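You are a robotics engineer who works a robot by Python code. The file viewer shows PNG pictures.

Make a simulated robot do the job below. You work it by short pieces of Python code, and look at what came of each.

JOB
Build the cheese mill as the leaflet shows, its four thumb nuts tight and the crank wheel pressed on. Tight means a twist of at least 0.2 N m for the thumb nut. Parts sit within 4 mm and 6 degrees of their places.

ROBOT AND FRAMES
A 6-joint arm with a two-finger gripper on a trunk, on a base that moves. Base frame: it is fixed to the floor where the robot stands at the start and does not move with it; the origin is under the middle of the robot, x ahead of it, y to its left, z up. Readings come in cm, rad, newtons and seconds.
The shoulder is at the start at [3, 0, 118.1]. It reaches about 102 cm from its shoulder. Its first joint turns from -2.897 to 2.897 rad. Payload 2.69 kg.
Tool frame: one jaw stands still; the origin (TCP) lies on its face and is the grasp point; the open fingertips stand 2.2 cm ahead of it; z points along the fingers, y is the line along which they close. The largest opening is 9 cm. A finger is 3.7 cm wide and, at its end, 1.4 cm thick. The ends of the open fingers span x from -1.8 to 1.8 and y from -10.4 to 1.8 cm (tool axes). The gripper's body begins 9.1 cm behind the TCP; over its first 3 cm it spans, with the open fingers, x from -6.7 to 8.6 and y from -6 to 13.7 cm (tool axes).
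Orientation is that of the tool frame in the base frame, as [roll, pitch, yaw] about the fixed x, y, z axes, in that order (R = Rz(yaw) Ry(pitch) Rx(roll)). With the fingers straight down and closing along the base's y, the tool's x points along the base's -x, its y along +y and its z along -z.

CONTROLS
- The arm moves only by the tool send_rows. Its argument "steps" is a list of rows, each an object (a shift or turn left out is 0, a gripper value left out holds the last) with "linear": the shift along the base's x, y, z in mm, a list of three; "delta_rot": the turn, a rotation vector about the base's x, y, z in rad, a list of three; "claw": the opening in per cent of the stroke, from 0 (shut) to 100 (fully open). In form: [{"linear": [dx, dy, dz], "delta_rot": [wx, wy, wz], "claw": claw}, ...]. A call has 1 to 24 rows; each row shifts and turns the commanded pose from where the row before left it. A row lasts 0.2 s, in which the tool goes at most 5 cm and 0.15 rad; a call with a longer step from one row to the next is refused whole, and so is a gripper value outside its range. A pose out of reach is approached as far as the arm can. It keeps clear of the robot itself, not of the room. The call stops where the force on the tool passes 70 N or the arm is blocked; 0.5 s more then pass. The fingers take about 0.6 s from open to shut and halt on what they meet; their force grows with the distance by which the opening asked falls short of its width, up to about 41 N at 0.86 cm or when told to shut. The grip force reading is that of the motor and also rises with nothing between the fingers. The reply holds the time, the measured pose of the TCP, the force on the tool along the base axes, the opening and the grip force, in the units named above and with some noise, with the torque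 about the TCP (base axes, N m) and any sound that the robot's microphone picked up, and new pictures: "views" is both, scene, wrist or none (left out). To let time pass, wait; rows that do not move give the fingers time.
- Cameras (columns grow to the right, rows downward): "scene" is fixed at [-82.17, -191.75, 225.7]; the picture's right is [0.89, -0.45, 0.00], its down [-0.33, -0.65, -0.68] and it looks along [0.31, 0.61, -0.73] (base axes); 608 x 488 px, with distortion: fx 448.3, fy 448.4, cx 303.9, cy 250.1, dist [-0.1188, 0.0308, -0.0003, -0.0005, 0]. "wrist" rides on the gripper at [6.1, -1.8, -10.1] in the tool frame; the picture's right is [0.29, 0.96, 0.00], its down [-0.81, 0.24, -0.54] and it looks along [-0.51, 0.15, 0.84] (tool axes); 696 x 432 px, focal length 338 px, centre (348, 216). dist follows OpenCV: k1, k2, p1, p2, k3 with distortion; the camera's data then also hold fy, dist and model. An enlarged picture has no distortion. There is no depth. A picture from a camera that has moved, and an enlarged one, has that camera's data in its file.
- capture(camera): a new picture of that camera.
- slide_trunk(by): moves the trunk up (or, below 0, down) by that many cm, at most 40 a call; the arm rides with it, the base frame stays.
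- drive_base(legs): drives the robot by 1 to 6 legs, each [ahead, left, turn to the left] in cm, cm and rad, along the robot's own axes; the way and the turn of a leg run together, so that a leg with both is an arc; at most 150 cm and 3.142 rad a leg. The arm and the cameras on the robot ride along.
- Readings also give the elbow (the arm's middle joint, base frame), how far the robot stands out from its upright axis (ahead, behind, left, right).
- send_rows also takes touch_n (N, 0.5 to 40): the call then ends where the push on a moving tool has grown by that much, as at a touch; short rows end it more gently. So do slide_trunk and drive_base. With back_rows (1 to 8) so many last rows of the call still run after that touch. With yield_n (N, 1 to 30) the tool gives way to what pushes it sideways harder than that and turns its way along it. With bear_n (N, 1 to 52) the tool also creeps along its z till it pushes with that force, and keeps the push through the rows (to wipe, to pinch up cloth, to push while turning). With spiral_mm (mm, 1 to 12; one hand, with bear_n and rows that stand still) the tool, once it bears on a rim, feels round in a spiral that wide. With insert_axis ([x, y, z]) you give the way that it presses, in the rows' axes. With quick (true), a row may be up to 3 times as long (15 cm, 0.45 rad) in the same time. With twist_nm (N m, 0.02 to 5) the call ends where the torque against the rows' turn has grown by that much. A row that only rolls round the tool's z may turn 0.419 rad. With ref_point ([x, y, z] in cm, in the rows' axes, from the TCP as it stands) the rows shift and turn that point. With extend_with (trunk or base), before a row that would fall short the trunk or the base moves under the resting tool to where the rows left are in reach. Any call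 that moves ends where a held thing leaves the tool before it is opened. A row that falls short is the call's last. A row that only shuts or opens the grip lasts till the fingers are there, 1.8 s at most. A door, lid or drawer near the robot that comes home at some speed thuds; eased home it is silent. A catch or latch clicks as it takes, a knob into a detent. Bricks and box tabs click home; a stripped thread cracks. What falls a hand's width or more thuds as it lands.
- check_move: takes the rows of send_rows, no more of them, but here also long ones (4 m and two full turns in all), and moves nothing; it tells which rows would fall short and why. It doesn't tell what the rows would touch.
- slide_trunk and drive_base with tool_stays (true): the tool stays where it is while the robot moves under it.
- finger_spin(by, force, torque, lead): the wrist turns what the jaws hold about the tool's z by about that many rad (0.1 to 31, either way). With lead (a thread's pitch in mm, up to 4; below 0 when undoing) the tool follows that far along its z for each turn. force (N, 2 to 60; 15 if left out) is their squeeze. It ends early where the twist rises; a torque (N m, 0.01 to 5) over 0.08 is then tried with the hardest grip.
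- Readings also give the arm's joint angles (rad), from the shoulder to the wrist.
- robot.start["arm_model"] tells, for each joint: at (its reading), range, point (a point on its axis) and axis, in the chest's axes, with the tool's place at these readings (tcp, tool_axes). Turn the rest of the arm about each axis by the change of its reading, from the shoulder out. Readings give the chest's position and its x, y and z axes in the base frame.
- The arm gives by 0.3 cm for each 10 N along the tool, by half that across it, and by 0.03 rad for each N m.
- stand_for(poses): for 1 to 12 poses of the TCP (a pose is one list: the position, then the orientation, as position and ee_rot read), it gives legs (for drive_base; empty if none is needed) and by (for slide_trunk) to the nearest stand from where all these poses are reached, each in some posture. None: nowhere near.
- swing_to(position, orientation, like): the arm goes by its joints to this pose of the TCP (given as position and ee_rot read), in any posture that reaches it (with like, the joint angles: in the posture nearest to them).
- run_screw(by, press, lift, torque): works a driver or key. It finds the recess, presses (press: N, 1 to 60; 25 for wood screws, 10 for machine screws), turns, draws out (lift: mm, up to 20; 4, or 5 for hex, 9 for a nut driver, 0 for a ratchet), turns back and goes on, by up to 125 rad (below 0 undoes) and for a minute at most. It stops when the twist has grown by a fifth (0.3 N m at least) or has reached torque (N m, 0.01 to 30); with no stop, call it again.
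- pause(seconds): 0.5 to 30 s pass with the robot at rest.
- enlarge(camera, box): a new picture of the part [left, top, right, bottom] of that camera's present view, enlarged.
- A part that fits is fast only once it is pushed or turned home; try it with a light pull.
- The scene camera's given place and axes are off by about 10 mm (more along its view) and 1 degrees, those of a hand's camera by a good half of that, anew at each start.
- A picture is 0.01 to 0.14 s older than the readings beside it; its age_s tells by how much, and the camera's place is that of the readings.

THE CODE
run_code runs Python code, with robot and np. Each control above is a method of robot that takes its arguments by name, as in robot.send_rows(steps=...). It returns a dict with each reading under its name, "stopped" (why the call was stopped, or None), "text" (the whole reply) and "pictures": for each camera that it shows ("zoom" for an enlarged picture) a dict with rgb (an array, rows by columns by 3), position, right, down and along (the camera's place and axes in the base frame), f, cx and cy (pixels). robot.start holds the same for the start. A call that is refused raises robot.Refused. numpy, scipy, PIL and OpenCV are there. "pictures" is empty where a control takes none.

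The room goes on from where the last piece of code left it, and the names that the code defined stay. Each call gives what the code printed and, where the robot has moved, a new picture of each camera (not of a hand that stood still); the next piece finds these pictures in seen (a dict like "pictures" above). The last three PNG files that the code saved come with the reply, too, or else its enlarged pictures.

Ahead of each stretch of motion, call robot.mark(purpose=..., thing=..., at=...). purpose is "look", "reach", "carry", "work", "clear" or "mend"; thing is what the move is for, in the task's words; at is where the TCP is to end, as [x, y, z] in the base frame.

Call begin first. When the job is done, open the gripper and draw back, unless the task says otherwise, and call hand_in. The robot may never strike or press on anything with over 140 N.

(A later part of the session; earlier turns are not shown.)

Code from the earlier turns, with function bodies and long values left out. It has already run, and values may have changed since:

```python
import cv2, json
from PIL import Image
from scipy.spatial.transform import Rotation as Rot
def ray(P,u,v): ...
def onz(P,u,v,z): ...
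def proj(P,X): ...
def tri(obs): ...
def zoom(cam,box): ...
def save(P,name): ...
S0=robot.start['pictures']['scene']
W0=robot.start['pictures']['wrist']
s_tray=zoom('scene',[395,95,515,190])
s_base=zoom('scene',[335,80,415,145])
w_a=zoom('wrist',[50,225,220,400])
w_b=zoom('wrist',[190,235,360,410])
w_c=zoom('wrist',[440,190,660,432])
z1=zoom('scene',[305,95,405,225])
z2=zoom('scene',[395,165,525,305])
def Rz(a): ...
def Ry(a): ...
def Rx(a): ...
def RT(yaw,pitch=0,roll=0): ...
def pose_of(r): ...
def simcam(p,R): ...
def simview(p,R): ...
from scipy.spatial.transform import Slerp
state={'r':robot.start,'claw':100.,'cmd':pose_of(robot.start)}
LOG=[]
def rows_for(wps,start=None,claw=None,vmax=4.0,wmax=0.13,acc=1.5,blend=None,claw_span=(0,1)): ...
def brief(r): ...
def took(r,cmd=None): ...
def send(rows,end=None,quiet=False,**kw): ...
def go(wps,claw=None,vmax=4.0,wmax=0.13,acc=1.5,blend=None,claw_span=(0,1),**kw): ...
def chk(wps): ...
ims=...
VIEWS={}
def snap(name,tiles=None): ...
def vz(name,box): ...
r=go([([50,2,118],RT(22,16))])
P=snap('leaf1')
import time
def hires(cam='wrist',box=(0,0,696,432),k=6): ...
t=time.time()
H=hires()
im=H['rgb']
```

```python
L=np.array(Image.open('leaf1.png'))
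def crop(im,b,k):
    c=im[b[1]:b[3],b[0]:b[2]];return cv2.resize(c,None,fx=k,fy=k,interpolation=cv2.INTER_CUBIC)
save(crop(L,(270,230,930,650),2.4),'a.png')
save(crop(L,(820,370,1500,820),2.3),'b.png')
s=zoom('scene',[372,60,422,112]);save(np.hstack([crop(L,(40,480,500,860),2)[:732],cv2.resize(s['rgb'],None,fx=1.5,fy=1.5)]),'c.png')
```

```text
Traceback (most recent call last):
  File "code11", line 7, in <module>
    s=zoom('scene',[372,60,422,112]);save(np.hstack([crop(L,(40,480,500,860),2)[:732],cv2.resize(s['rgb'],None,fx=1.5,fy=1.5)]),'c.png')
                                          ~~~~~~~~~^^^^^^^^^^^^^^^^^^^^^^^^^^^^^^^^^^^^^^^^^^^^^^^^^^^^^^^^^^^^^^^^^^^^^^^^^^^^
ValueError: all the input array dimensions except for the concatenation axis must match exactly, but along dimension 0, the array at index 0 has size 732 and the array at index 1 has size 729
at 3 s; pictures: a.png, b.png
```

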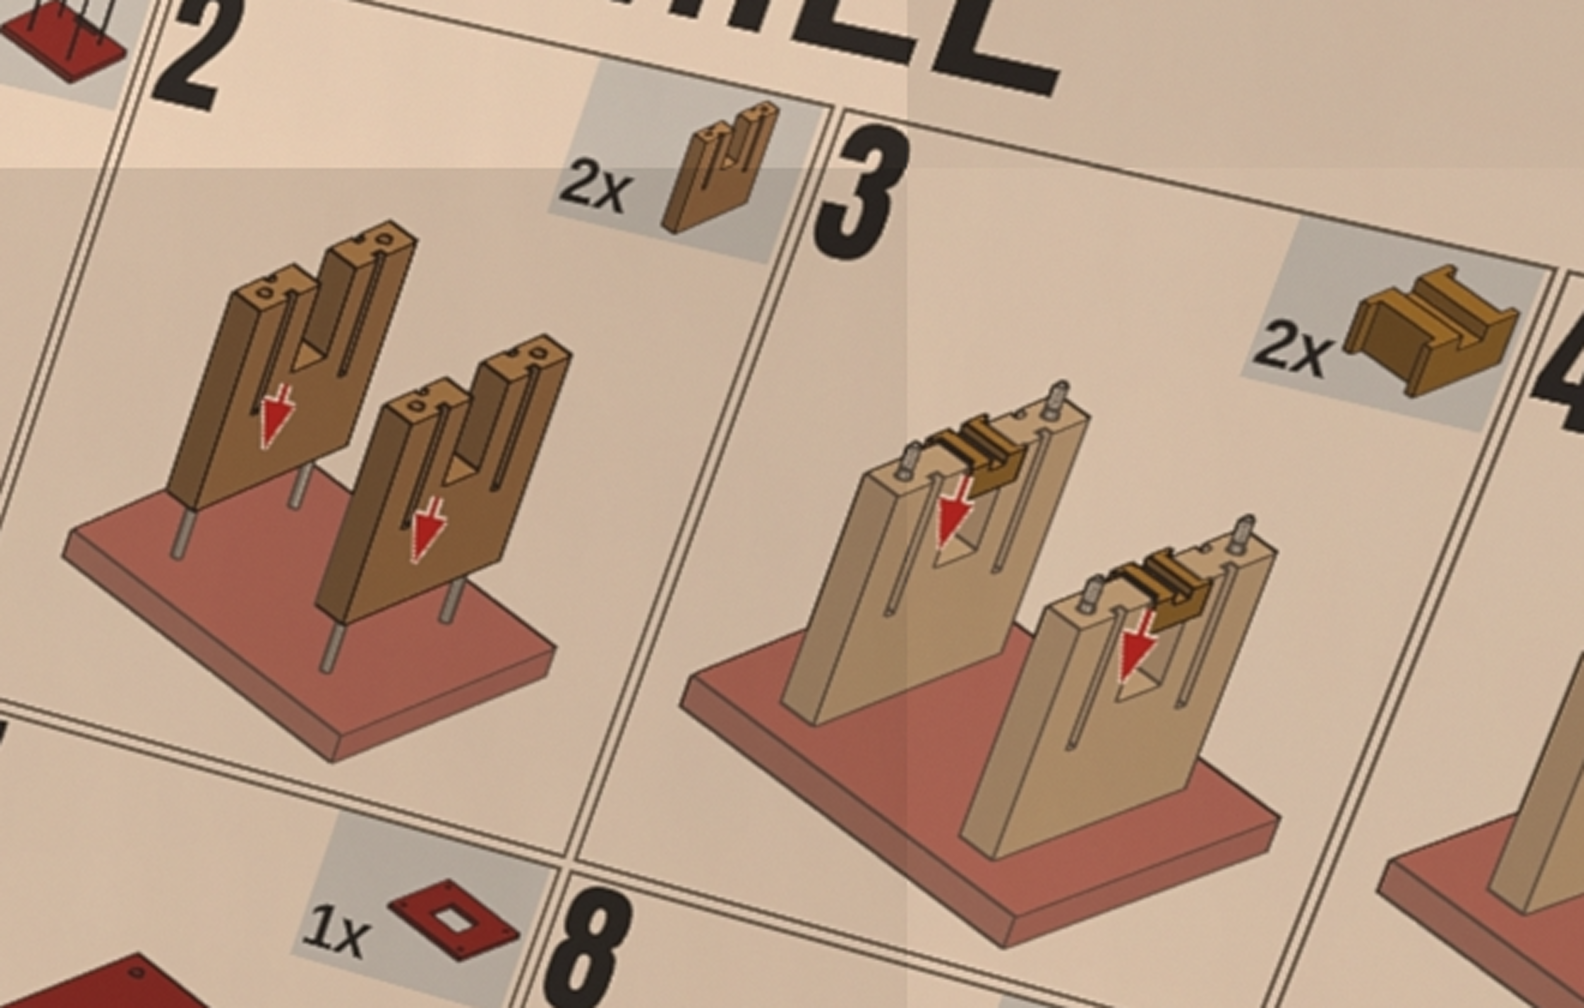

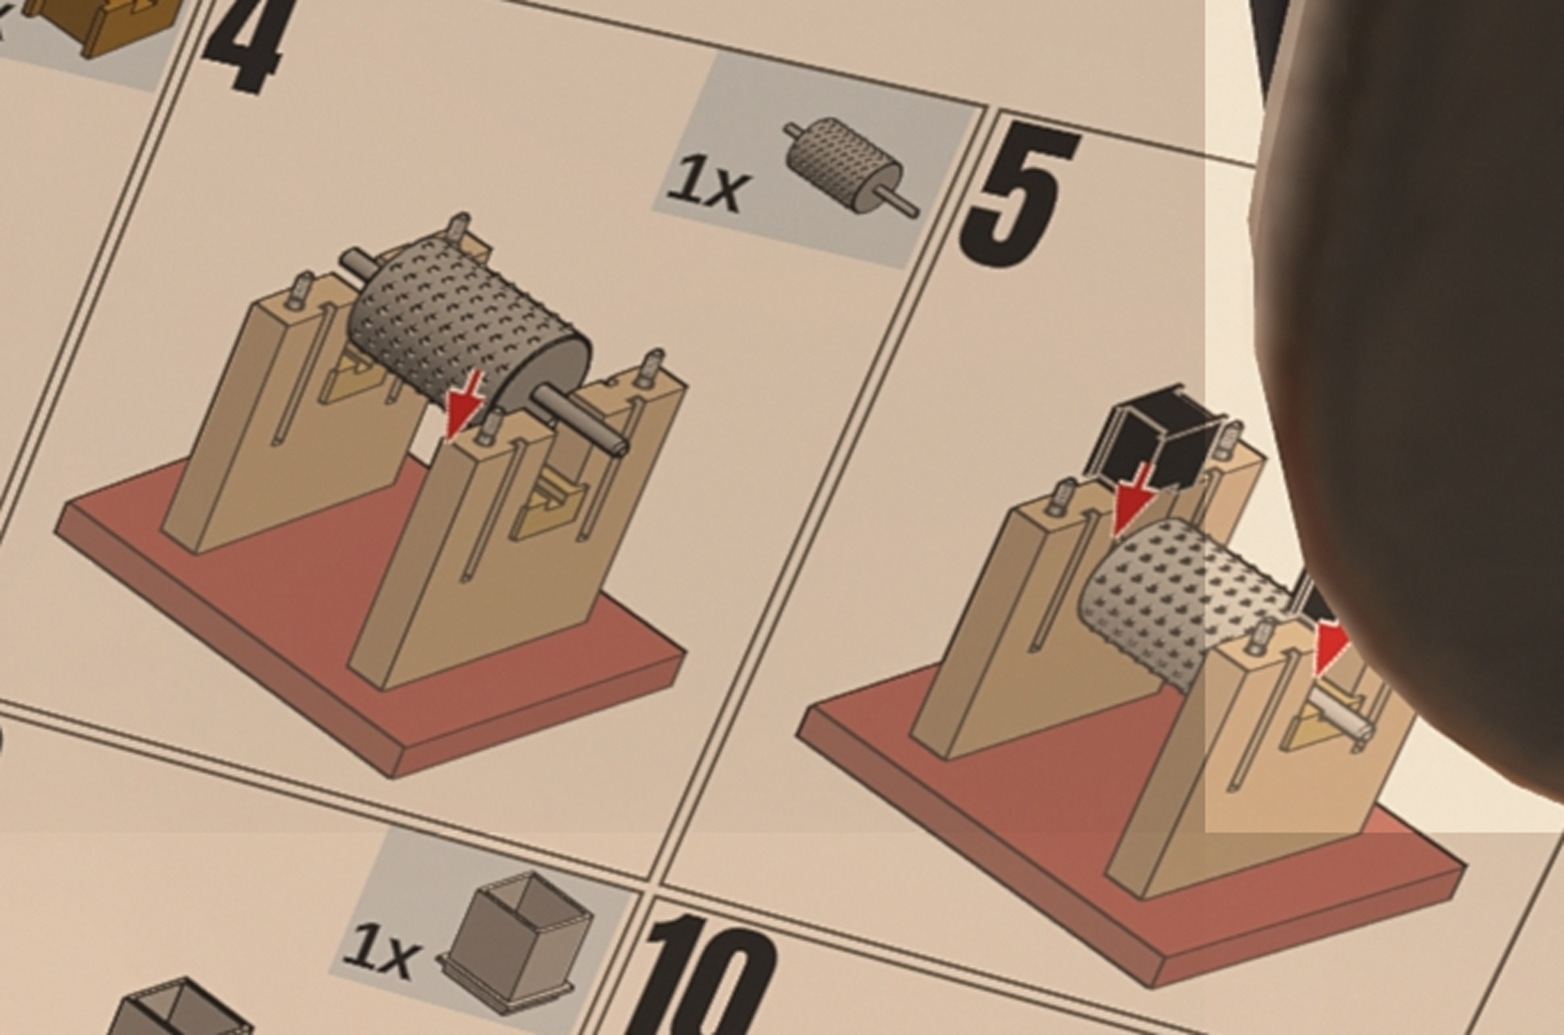

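```python
s_leaf2=zoom('scene',[362,48,452,128]);save(cv2.resize(s_leaf2['rgb'],None,fx=2,fy=2,interpolation=cv2.INTER_CUBIC),'a.png')
def showcrop(P,b,k=1,name='b.png'):
    save(crop(P['rgb'],b,k),name)
showcrop(H,(1450,0,2750,1200),1,'b.png')
save(crop(L,(380,880,1300,1480),1.7),'c.png')
```

```text
at 3 s; pictures: a.png, b.png, c.png
```

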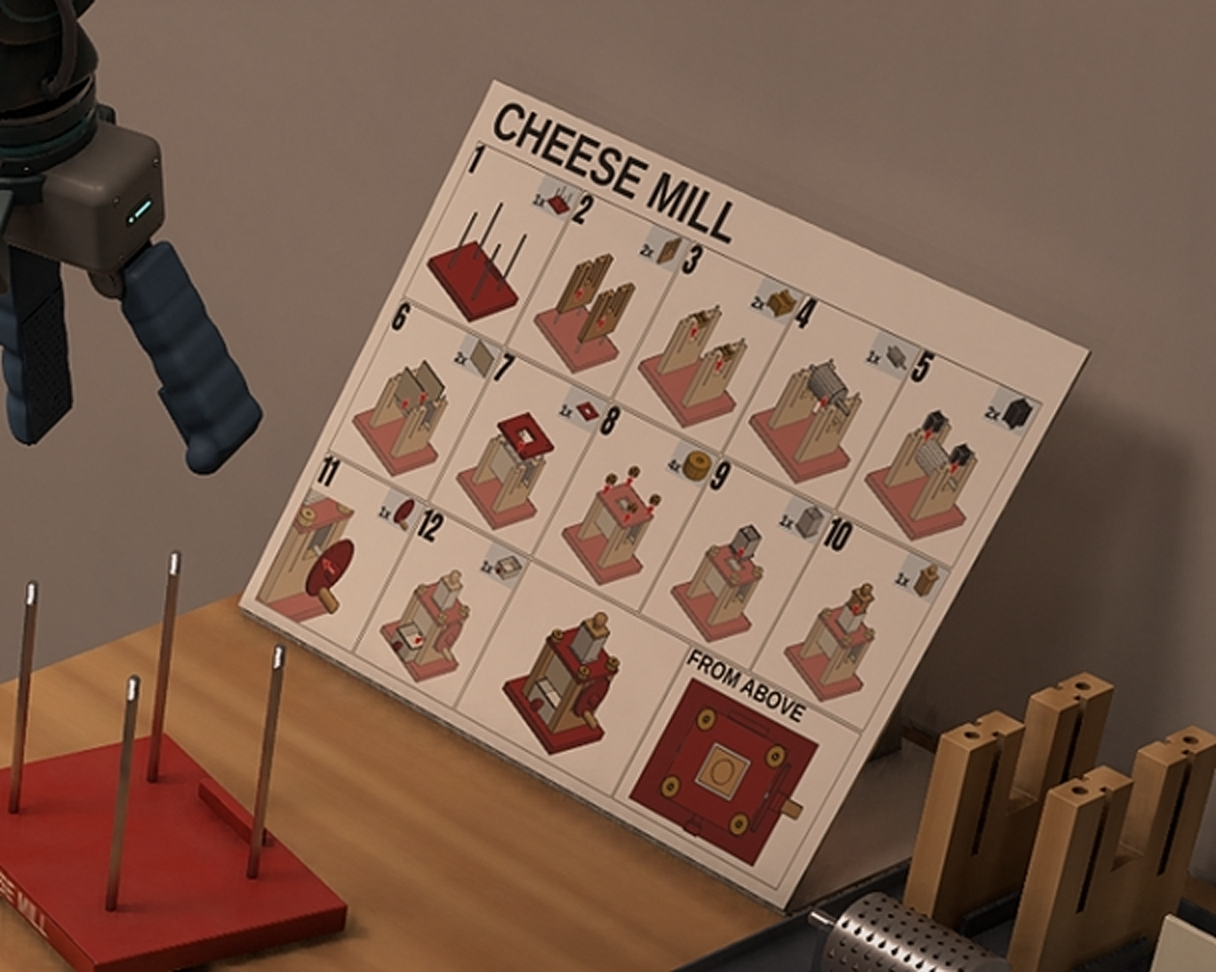

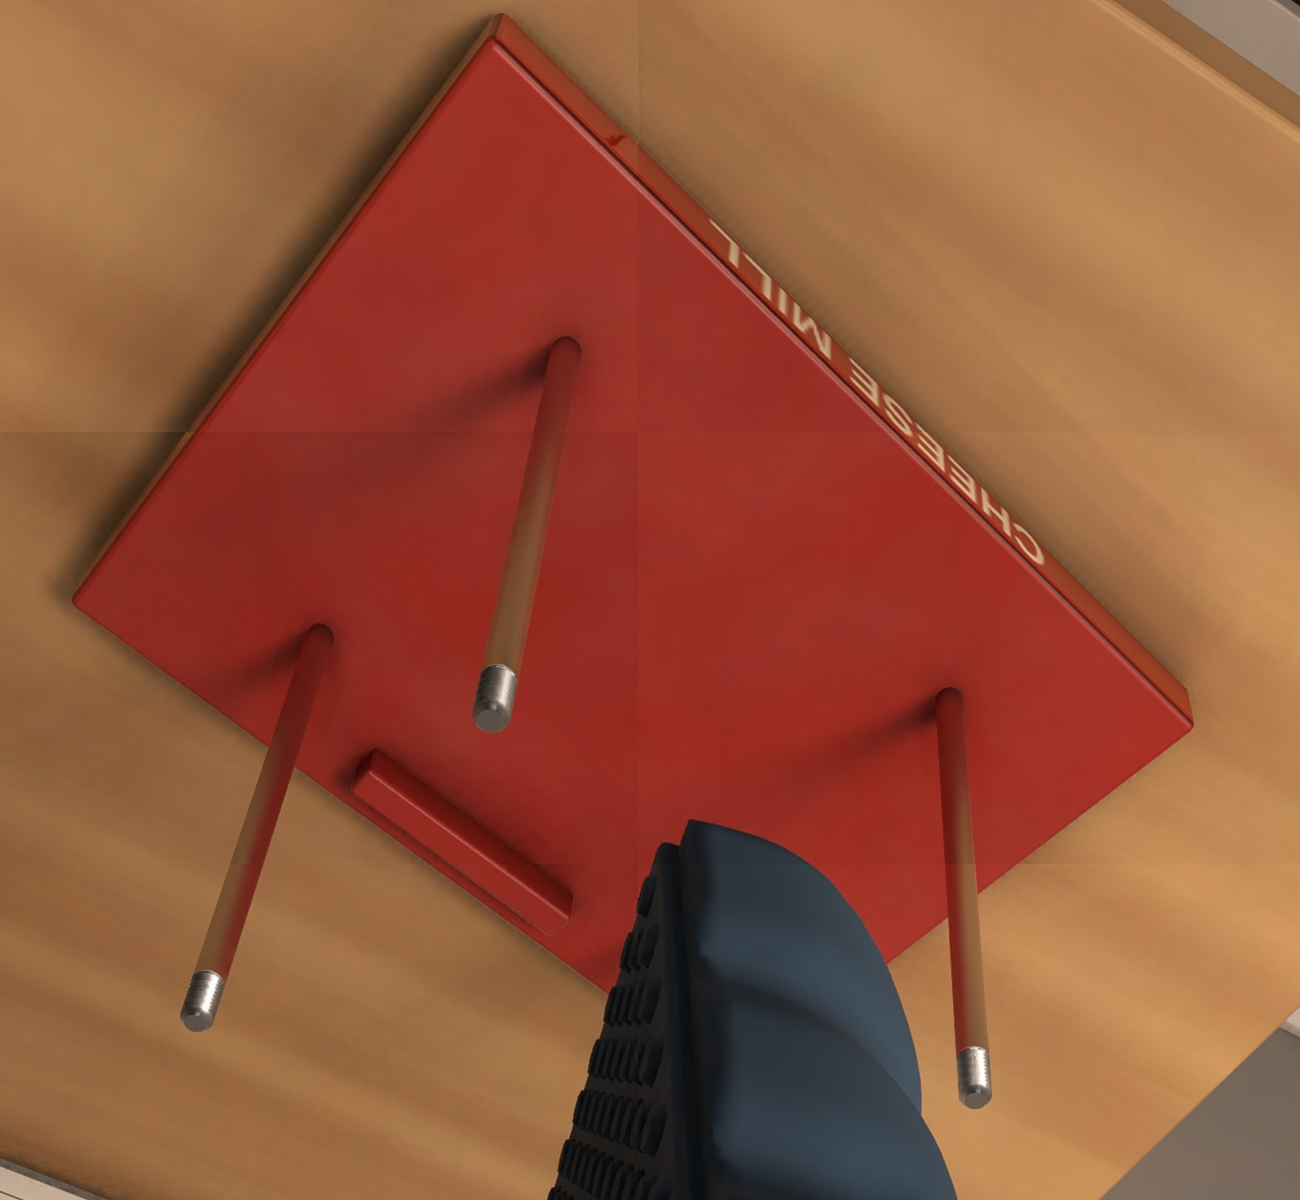

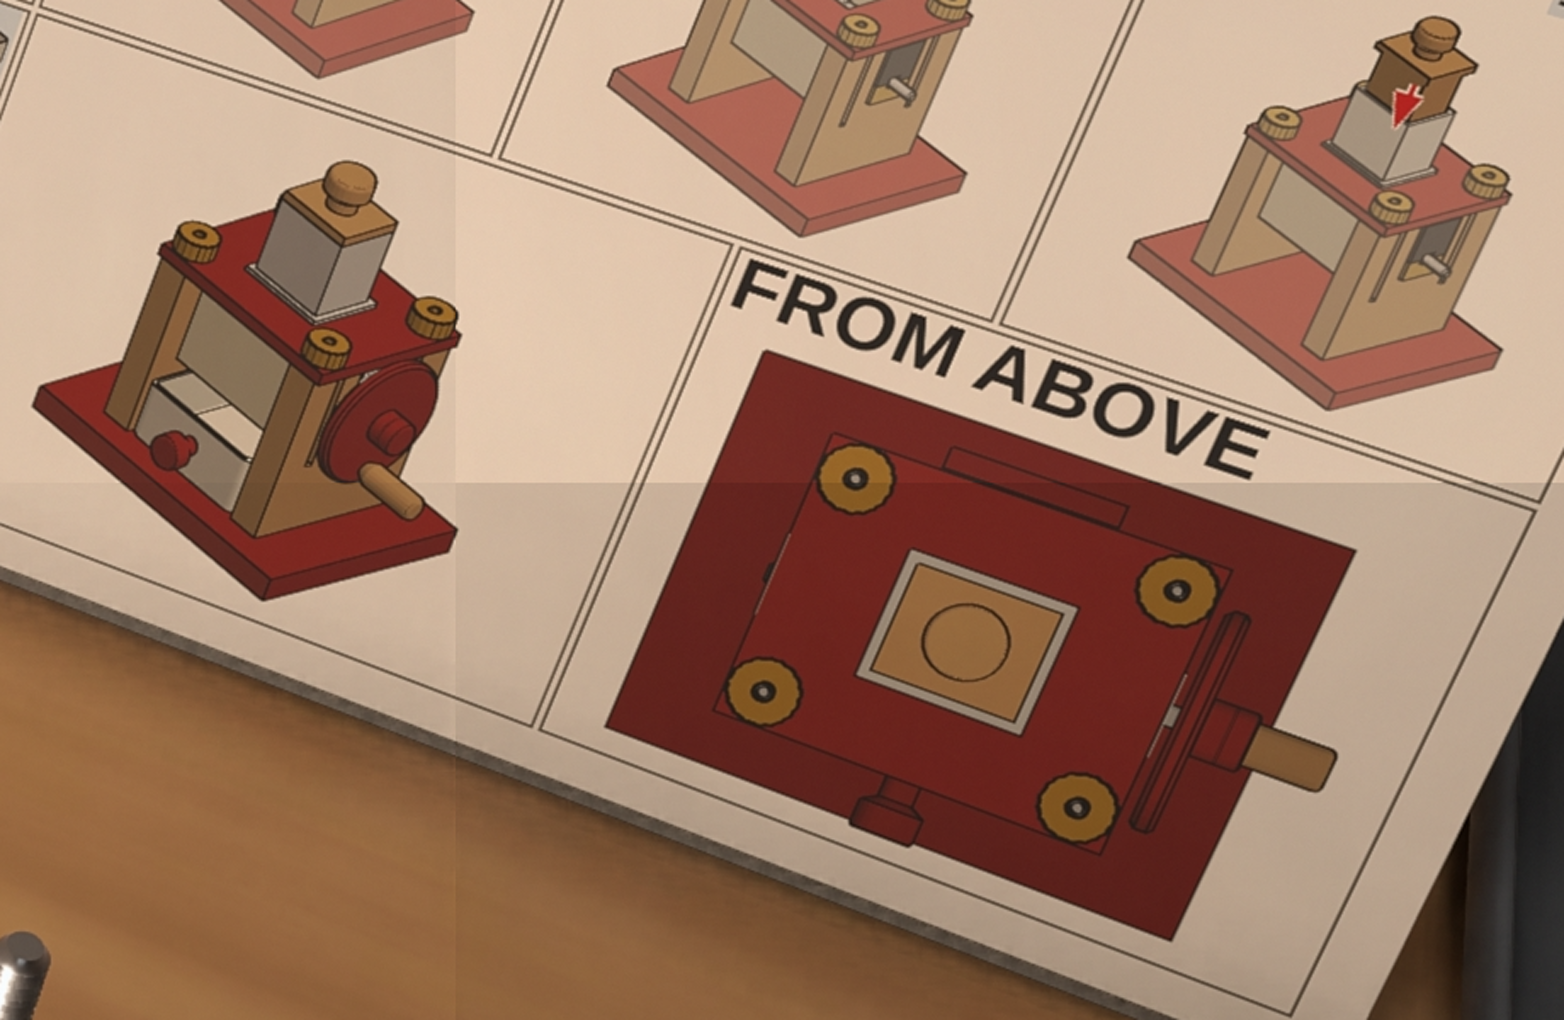

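```python
ox=1450
pts={'cFR':((w_c,337,29),(H,ox+494,38)),'cFL':((w_c,523,98),(H,ox+1195,724)),'cBR':((w_c,254,154),(H,ox+73,601)),
'tFR':((w_c,435.5,182.5),(H,ox+491,718)),'tFL':((w_c,555.5,218),(H,ox+975,1098)),'tBR':((w_c,367,255),(H,ox+198,1020)),
'fFR':((w_c,364,81),(H,ox+565,352)),'fFL':((w_c,463.5,115),(H,ox+949,700)),'fBR':((w_c,312.5,147),(H,ox+319,638)),
'tab':((W0,676,190),(H,546*6,82*6))}
X={}
for k,v in pts.items():
    X[k],e=tri(v);print(k,X[k],e)
for a,b in [('tFR','tFL'),('tFR','tBR'),('fFR','fFL'),('fFR','fBR'),('cFR','cFL'),('cFR','cBR'),('tFR','fFR')]:
    d=X[b]-X[a];print(a,b,np.linalg.norm(d),np.degrees(np.arctan2(d[1],d[0])))
Lb=np.array(Image.open('leaf1.png'))
src=np.float32([(380+x/1.7,880+y/1.7) for x,y in [(764,350),(1357,550),(1172,941),(605,726)]])
w,h=np.linalg.norm(X['cFL']-X['cFR']),np.linalg.norm(X['cBR']-X['cFR'])
M=cv2.getPerspectiveTransform(src,np.float32([(50,50),(50+w*50,50),(50+w*50,50+h*50),(50,50+h*50)]))
save(cv2.warpPerspective(Lb,M,(1300,900),flags=cv2.INTER_CUBIC),'a.png')
```

```text
cFR [55.006  0.001 84.622] [0.752 0.752]
cFL [56.207 20.034 85.309] [0.58 0.58]
cBR [69.562 -1.164 85.882] [0.68 0.68]
tFR [58.359  4.277 98.774] [0.622 0.622]
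tFL [59.047 15.337 98.711] [0.646 0.646]
tBR [66.533  3.597 99.104] [0.604 0.604]
fFR [58.241  4.022 86.303] [0.568 0.568]
fFL [58.946 14.959 86.332] [0.518 0.518]
fBR [66.538  3.417 86.472] [0.583 0.583]
tab [44.814 27.829 82.075] [0.654 0.654]
tFR tFL 11.081890081914256 86.43851415790937
tFR tBR 8.20883767759084 -4.752318708917398
fFR fFL 10.959942830473167 86.3088558491462
fFR fBR 8.320556620422074 -4.1667148818892805
cFR cFL 20.080852243011815 86.56746867255022
cFR cBR 14.657731284818142 -4.573339168433184
tFR fFR 12.473999629770512 -114.81918338550356
at 3 s; pictures: a.png
```

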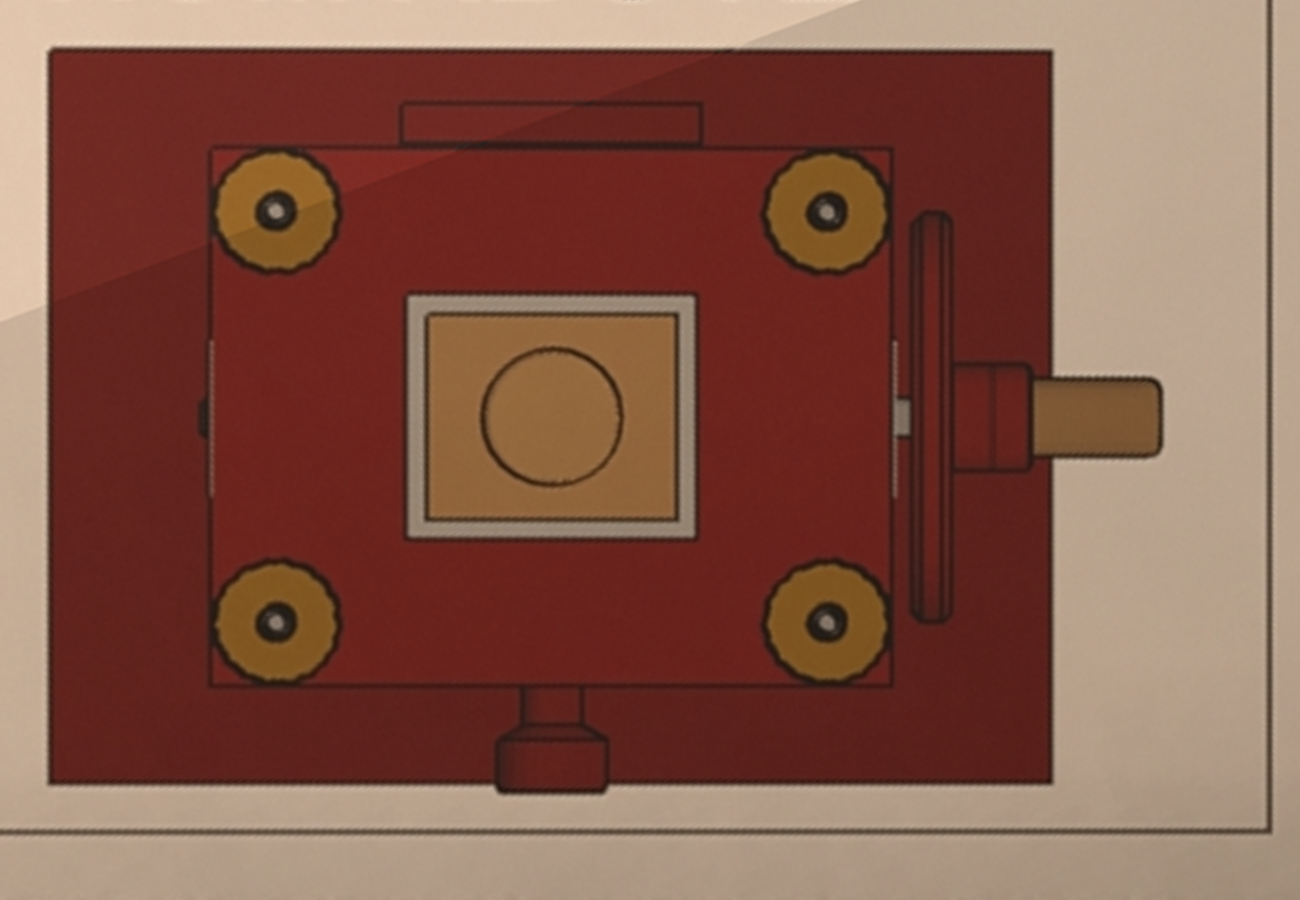

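```python
s=zoom('scene',[330,35,400,95]);save(cv2.resize(s['rgb'],None,fx=2,fy=2,interpolation=cv2.INTER_CUBIC),'a.png')
save(cv2.resize(H['rgb'],None,fx=0.4,fy=0.4,interpolation=cv2.INTER_AREA),'b.png')
save(cv2.resize(W0['rgb'],None,fx=2.3,fy=2.3,interpolation=cv2.INTER_CUBIC),'c.png')
```

```text
at 3 s; pictures: a.png, b.png, c.png
```

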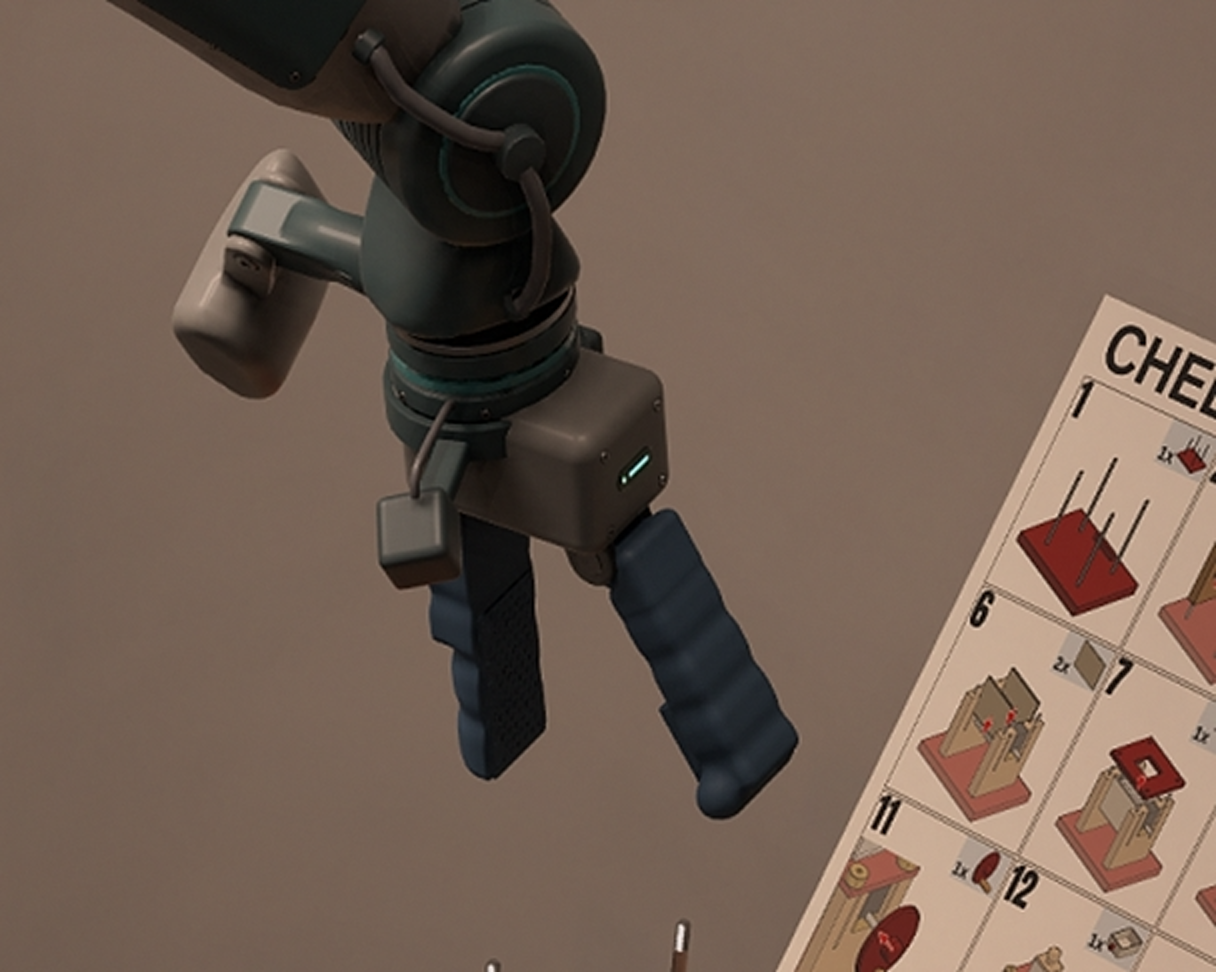

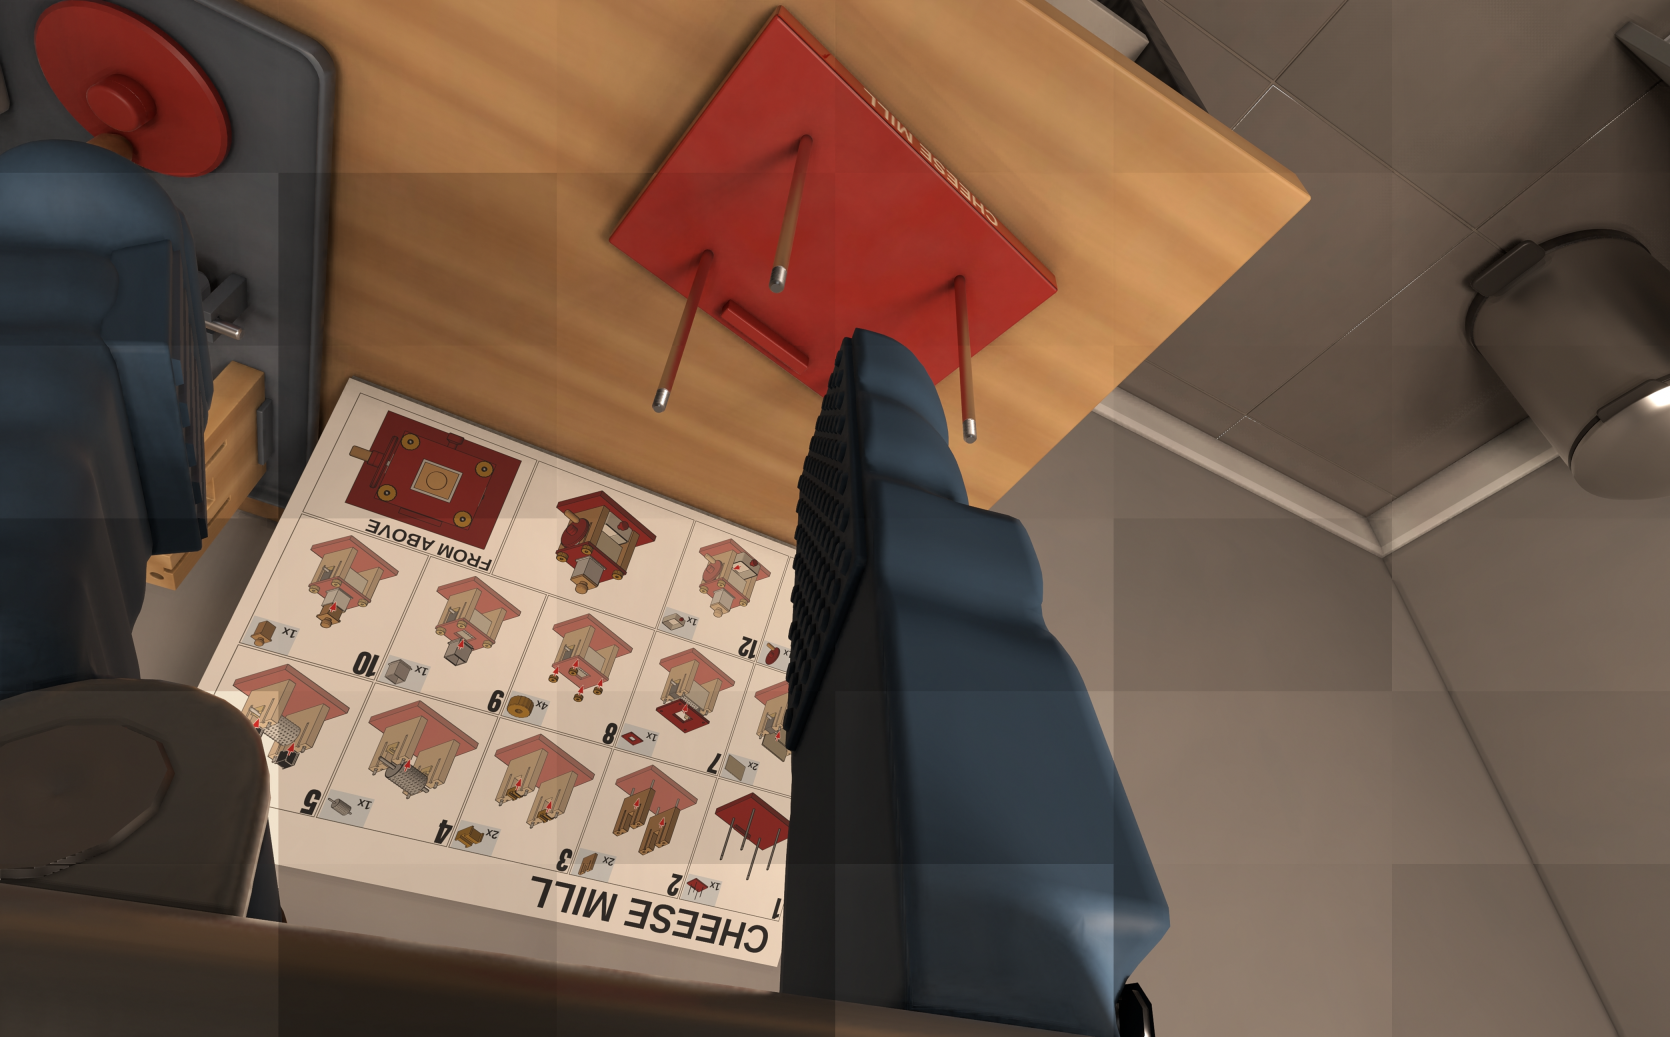

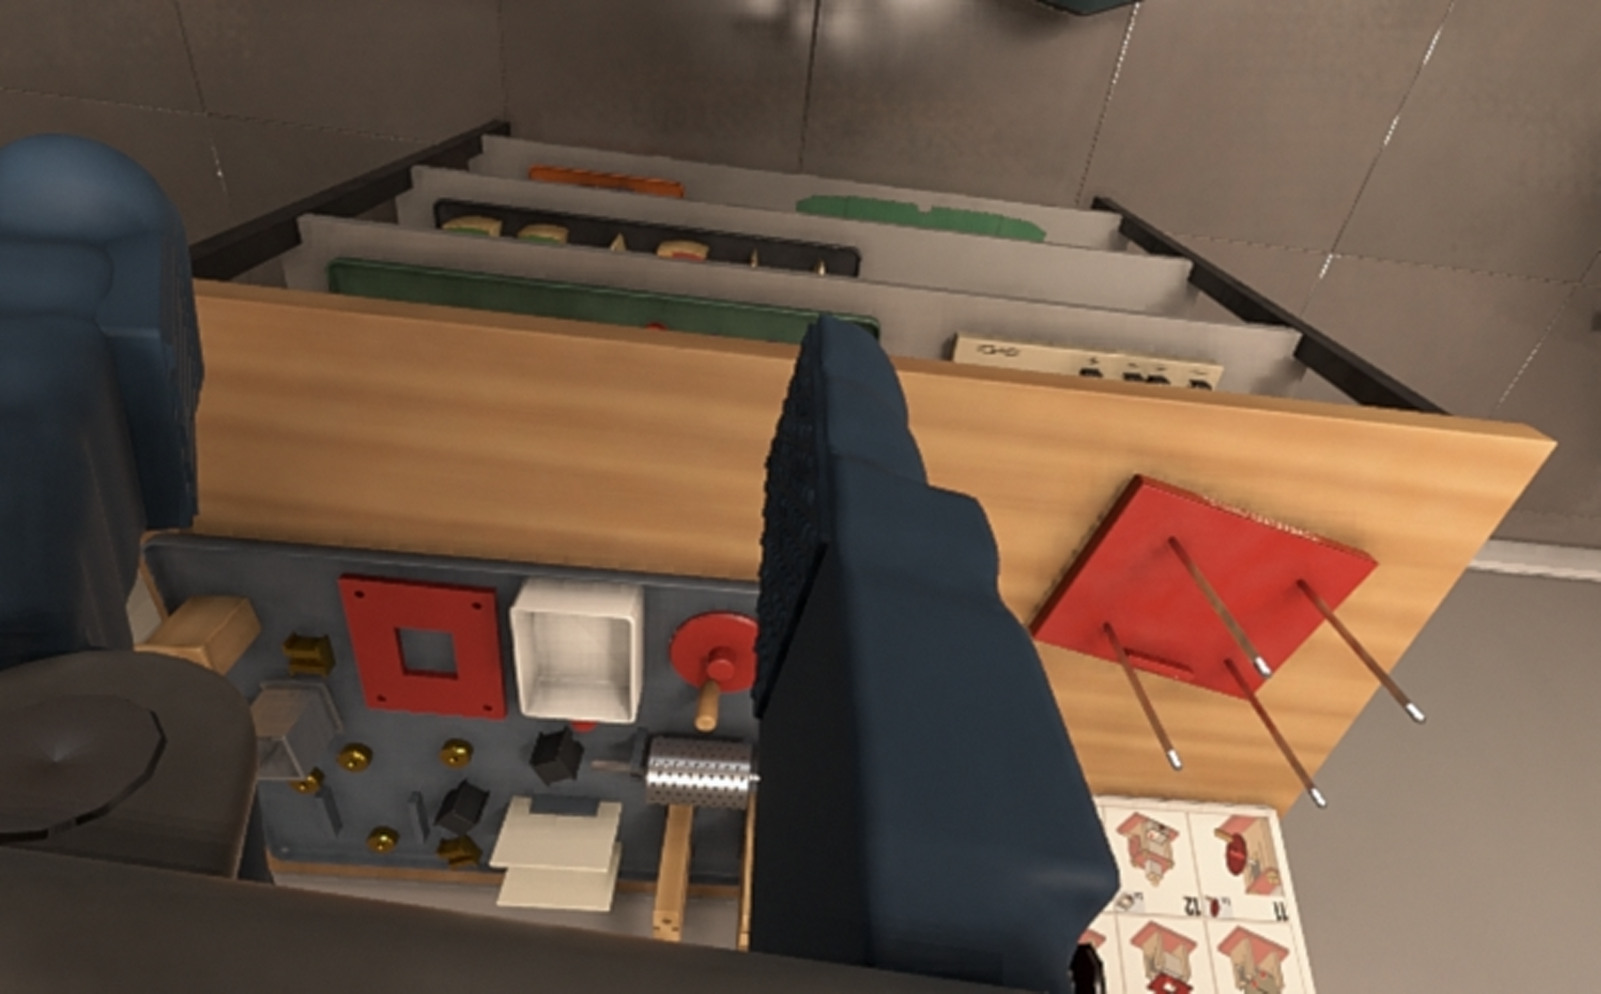

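```python
from scipy.optimize import least_squares
print(onz(W0,503/2.3,121/2.3,0),onz(W0,1100/2.3,198/2.3,0))
def corr(P,pose,x):
    """camera dict corrected by hand-eye errors x (rotvec, shift in the tool frame)"""
    p,R=pose;Q=dict(P);C=np.c_[P['right'],P['down'],P['along']]
    C=R@Rot.from_rotvec(x[:3]).as_matrix()@R.T@C
    Q['right'],Q['down'],Q['along']=C.T;Q['position']=P['position']+R@x[3:6];return Q
pa=pose_of(robot.start);pb=pose_of(state['r'])
mill={'tFR':(-4.1,-5.5,1),'tFL':(-4.1,5.5,1),'tBR':(4.1,-5.5,1),'fFR':(-4.1,-5.5,0),'fFL':(-4.1,5.5,0),'fBR':(4.1,-5.5,0),'cFR':(-7.3,-10,0),'cFL':(-7.3,10,0),'cBR':(7.3,-10,0)}
def res(x):
    out=[]
    for k,m in mill.items():
        Xw=x[6:9]+Rz(x[9])@(np.array([m[0]*x[11],m[1]*x[12],m[2]*x[10]]))
        for (P,u,v),ps in zip(pts[k],(pa,pb)):
            out+=list((proj(corr(P,ps,x),Xw)[0]-[u,v])/P['f']*1000)
    return np.r_[out,x[:3]/0.01,x[3:6]/0.5]
s=least_squares(res,[0,0,0,0,0,0,62.5,9,86.3,-4,12.5,1,1]);print(s.x,np.degrees(s.x[:3]),np.abs(s.fun).mean());xh=s.x[:6]
Wc=corr(W0,pa,xh);wa=corr(w_a,pa,xh)
print('legs',onz(Wc,503/2.3,121/2.3,0),onz(Wc,1100/2.3,198/2.3,0))
print('table',tri([(Wc,676,190),(corr(H,pb,xh),1311/.4,197/.4)]))
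for zt in (84.5,85.5,86.5):
  print(zt,onz(Wc,676,190,zt),onz(Wc,90,127,zt))
  for n,p in dict(nut2=(410,348),nut4=(328,285),brass1=(492,360)).items(): print(n,onz(wa,*p,zt+0.8))
```

```text
[ 62.296 -68.526   0.   ] [46.182 23.675  0.   ]
[-0.003  0.003  0.03   0.989  0.568 -0.558 62.323  9.187 86.294 -5.444 13.042  1.026  1.004] [-0.178  0.151  1.734] 1.8222251765017583
legs [ 59.86  -68.481   0.   ] [46.536 24.562  0.   ]
table (array([44.654, 27.37 , 83.69 ]), array([0.028, 0.028]))
84.5 [44.443 26.402 84.5  ] [ 57.133 -59.741  84.5  ]
nut2 [109.534 -50.275  85.3  ]
nut4 [102.247 -56.709  85.3  ]
brass1 [109.541 -43.173  85.3  ]
85.5 [44.215 25.192 85.5  ] [ 56.63  -59.084  85.5  ]
nut2 [107.866 -49.815  86.3  ]
nut4 [100.739 -56.107  86.3  ]
brass1 [107.872 -42.869  86.3  ]
86.5 [43.987 23.981 86.5  ] [ 56.126 -58.426  86.5  ]
nut2 [106.197 -49.354  87.3  ]
nut4 [ 99.231 -55.504  87.3  ]
brass1 [106.203 -42.566  87.3  ]
at 3 s; pictures: none, as the robot has not moved
```

```python
x=s.x
def MW(m): return x[6:9]+Rz(x[9])@(np.array([m[0]*x[11],m[1]*x[12],m[2]*x[10]]))
sobs=[(MW(mill['cFR']),s_base,220,357),(MW(mill['cFL']),s_base,111,246),(MW(mill['cBR']),s_base,379,319),(MW(mill['tFR']),s_base,245,176),(MW(mill['tFL']),s_base,181,116),
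(MW(mill['fFR']),s_base,231,320),(MW(mill['fFL']),s_base,169,259),(MW(mill['fBR']),s_base,320,300),(np.array([44.6,27.2,83.9]),z1,201,73)]
I=(np.zeros(3),np.eye(3))
def res2(y): return np.r_[np.concatenate([(proj(corr(P,I,y),Xw)[0]-[u,v])/P['f']*1000 for Xw,P,u,v in sobs]),y[:3]/0.015,y[3:]/1.0]
s2=least_squares(res2,np.zeros(6));ys=s2.x;print(ys,s2.fun)
SC=lambda P:corr(P,I,ys)
print(onz(SC(z1),203,457,0),onz(SC(z2),163,456,0),onz(SC(z2),259,103,84.5),onz(SC(S0),285,252,8))
for n,p in dict(nut1=(349,267),nut2=(481,264),nut3=(473,308),brass1=(437,232)).items(): print(n,onz(SC(s_tray),*p,86))
```

```text
[ 0.014  0.002 -0.005 -0.155 -0.075  0.229] [-0.397 -0.189  0.517 -1.465  0.336  0.296 -0.177 -0.105  0.575 -0.473 -0.503  0.508  0.415 -0.077 -0.246  0.495 -0.538  1.002  0.919  0.12  -0.353 -0.155
 -0.075  0.229]
[45.748 22.756  0.   ] [ 61.184 -70.62    0.   ] [ 60.048 -69.89   84.5  ] [-1.538 -1.838  8.   ]
nut1 [ 95.287 -42.648  86.   ]
nut2 [109.303 -49.303  86.   ]
nut3 [102.088 -55.629  86.   ]
brass1 [109.563 -41.753  86.   ]
at 3 s; pictures: none, as the robot has not moved
```

```python
robot.mark(purpose='reach',thing='side frame',at=[76.5,-41,118])
r=robot.drive_base(legs=[[26.5,-43,0]]);took(r);print(r['text'])
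```

```text
time: 6.4
position: [76.58, -40.72, 118.41]
ee_rot: [3.14, 0.277, -2.759]
force: [0.2, 1.1, -0.7]
ft_torque: [-0.02, -0.01, 0.02]
grip_width: 9.01
finger_force: 0.1
joint angles: [0.009, 0.073, 0.0, 2.066, 0.155, 0.749, -0.489]
elbow: [36.74, -43.08, 158.49]
trunk travel left (down, up): [-25.0, 29.0]
robot x, y, heading: [26.59, -43.02, 0.003]
stands out: [55.4, 27.0, 27.0, 27.0]
chest position: [26.89, -43.02, 118.05]
chest axes: [[1.0, 0.0033, -0.0018], [-0.0033, 1.0, -0.0004], [0.0018, 0.0004, 1.0]]
at 6 s; pictures: scene, wrist
```

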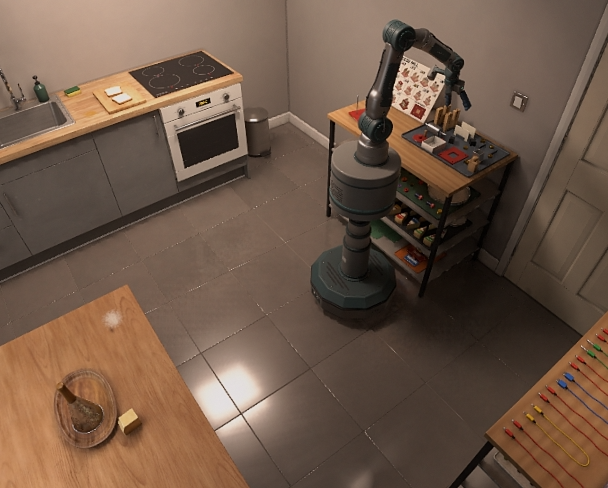

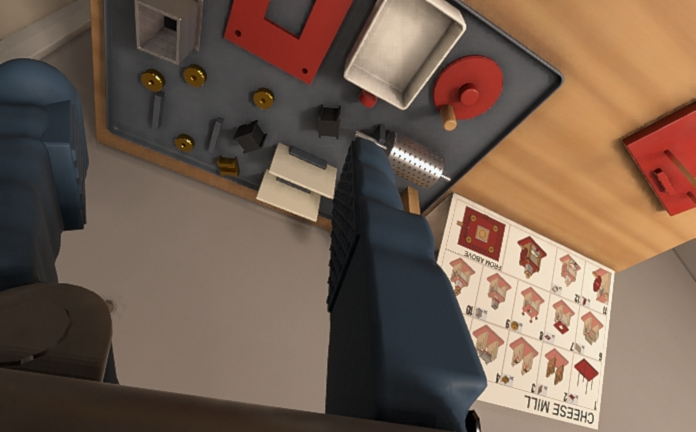

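```python
def hires(cam='wrist',box=(0,0,696,432),k=6):
    W,Hh=(696,432) if cam=='wrist' else (608,488)
    tw,th=W/k,Hh/k
    x0,y0,x1,y1=box
    nx=int(np.ceil((x1-x0)/tw-1e-6));ny=int(np.ceil((y1-y0)/th-1e-6))
    x0=min(x0,W-nx*tw);y0=min(y0,Hh-ny*th)
    RR=[[robot.enlarge(camera=cam,box=[float(x0+i*tw),float(y0+j*th),float(x0+(i+1)*tw),float(y0+(j+1)*th)]) for i in range(nx)] for j in range(ny)]
    T=[[r['pictures']['zoom'] for r in row] for row in RR]
    P=dict(T[0][0]);P['rgb']=np.vstack([np.hstack([t['rgb'] for t in row]) for row in T])
    fl=[t for row in T for t in row]
    P['sd']=np.std([t['position'] for t in fl],0),np.std([t['along'] for t in fl],0)
    for k_ in ('position','right','down','along'): P[k_]=np.mean([t[k_] for t in fl],0)
    P['keys']=list(RR[0][0].keys())
    return P
H2=hires();print(H2['sd'],H2['keys'],H2['position'],H2['along'])
rr=robot.capture(camera='wrist');print(rr['text'],{a:b for a,b in rr['pictures']['wrist'].items() if a!='rgb'})
print({a:b for a,b in seen['wrist'].items() if a!='rgb'})
showcrop(H2,(600,0,2200,1400),1,'a.png');showcrop(H2,(1900,0,3500,1400),1,'b.png');save(H2['rgb'][1100:2592,2600:4176][::-1,::-1].copy(),'c.png')
```

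```text
(array([0., 0., 0.]), array([0., 0., 0.])) ['stopped', 'text', '6.00 times; it has an f, cx and cy of its own', 'pictures'] [ 69.32 -45.71 126.47] [ 0.613  0.416 -0.672]
taken {'position': array([ 69.32, -45.71, 126.47]), 'right': array([-0.616,  0.784, -0.076]), 'down': array([0.495, 0.461, 0.737]), 'along': array([ 0.613,  0.416, -0.672]), 'f': 337.5, 'cx': 348.0, 'cy': 216.0, 'age_s': 0.045}
{'position': array([ 69.32, -45.71, 126.47]), 'right': array([-0.616,  0.784, -0.076]), 'down': array([0.495, 0.461, 0.737]), 'along': array([ 0.613,  0.416, -0.672]), 'f': 337.5, 'cx': 348.0, 'cy': 216.0, 'age_s': 0.045}
at 6 s; pictures: a.png, b.png, c.png
```

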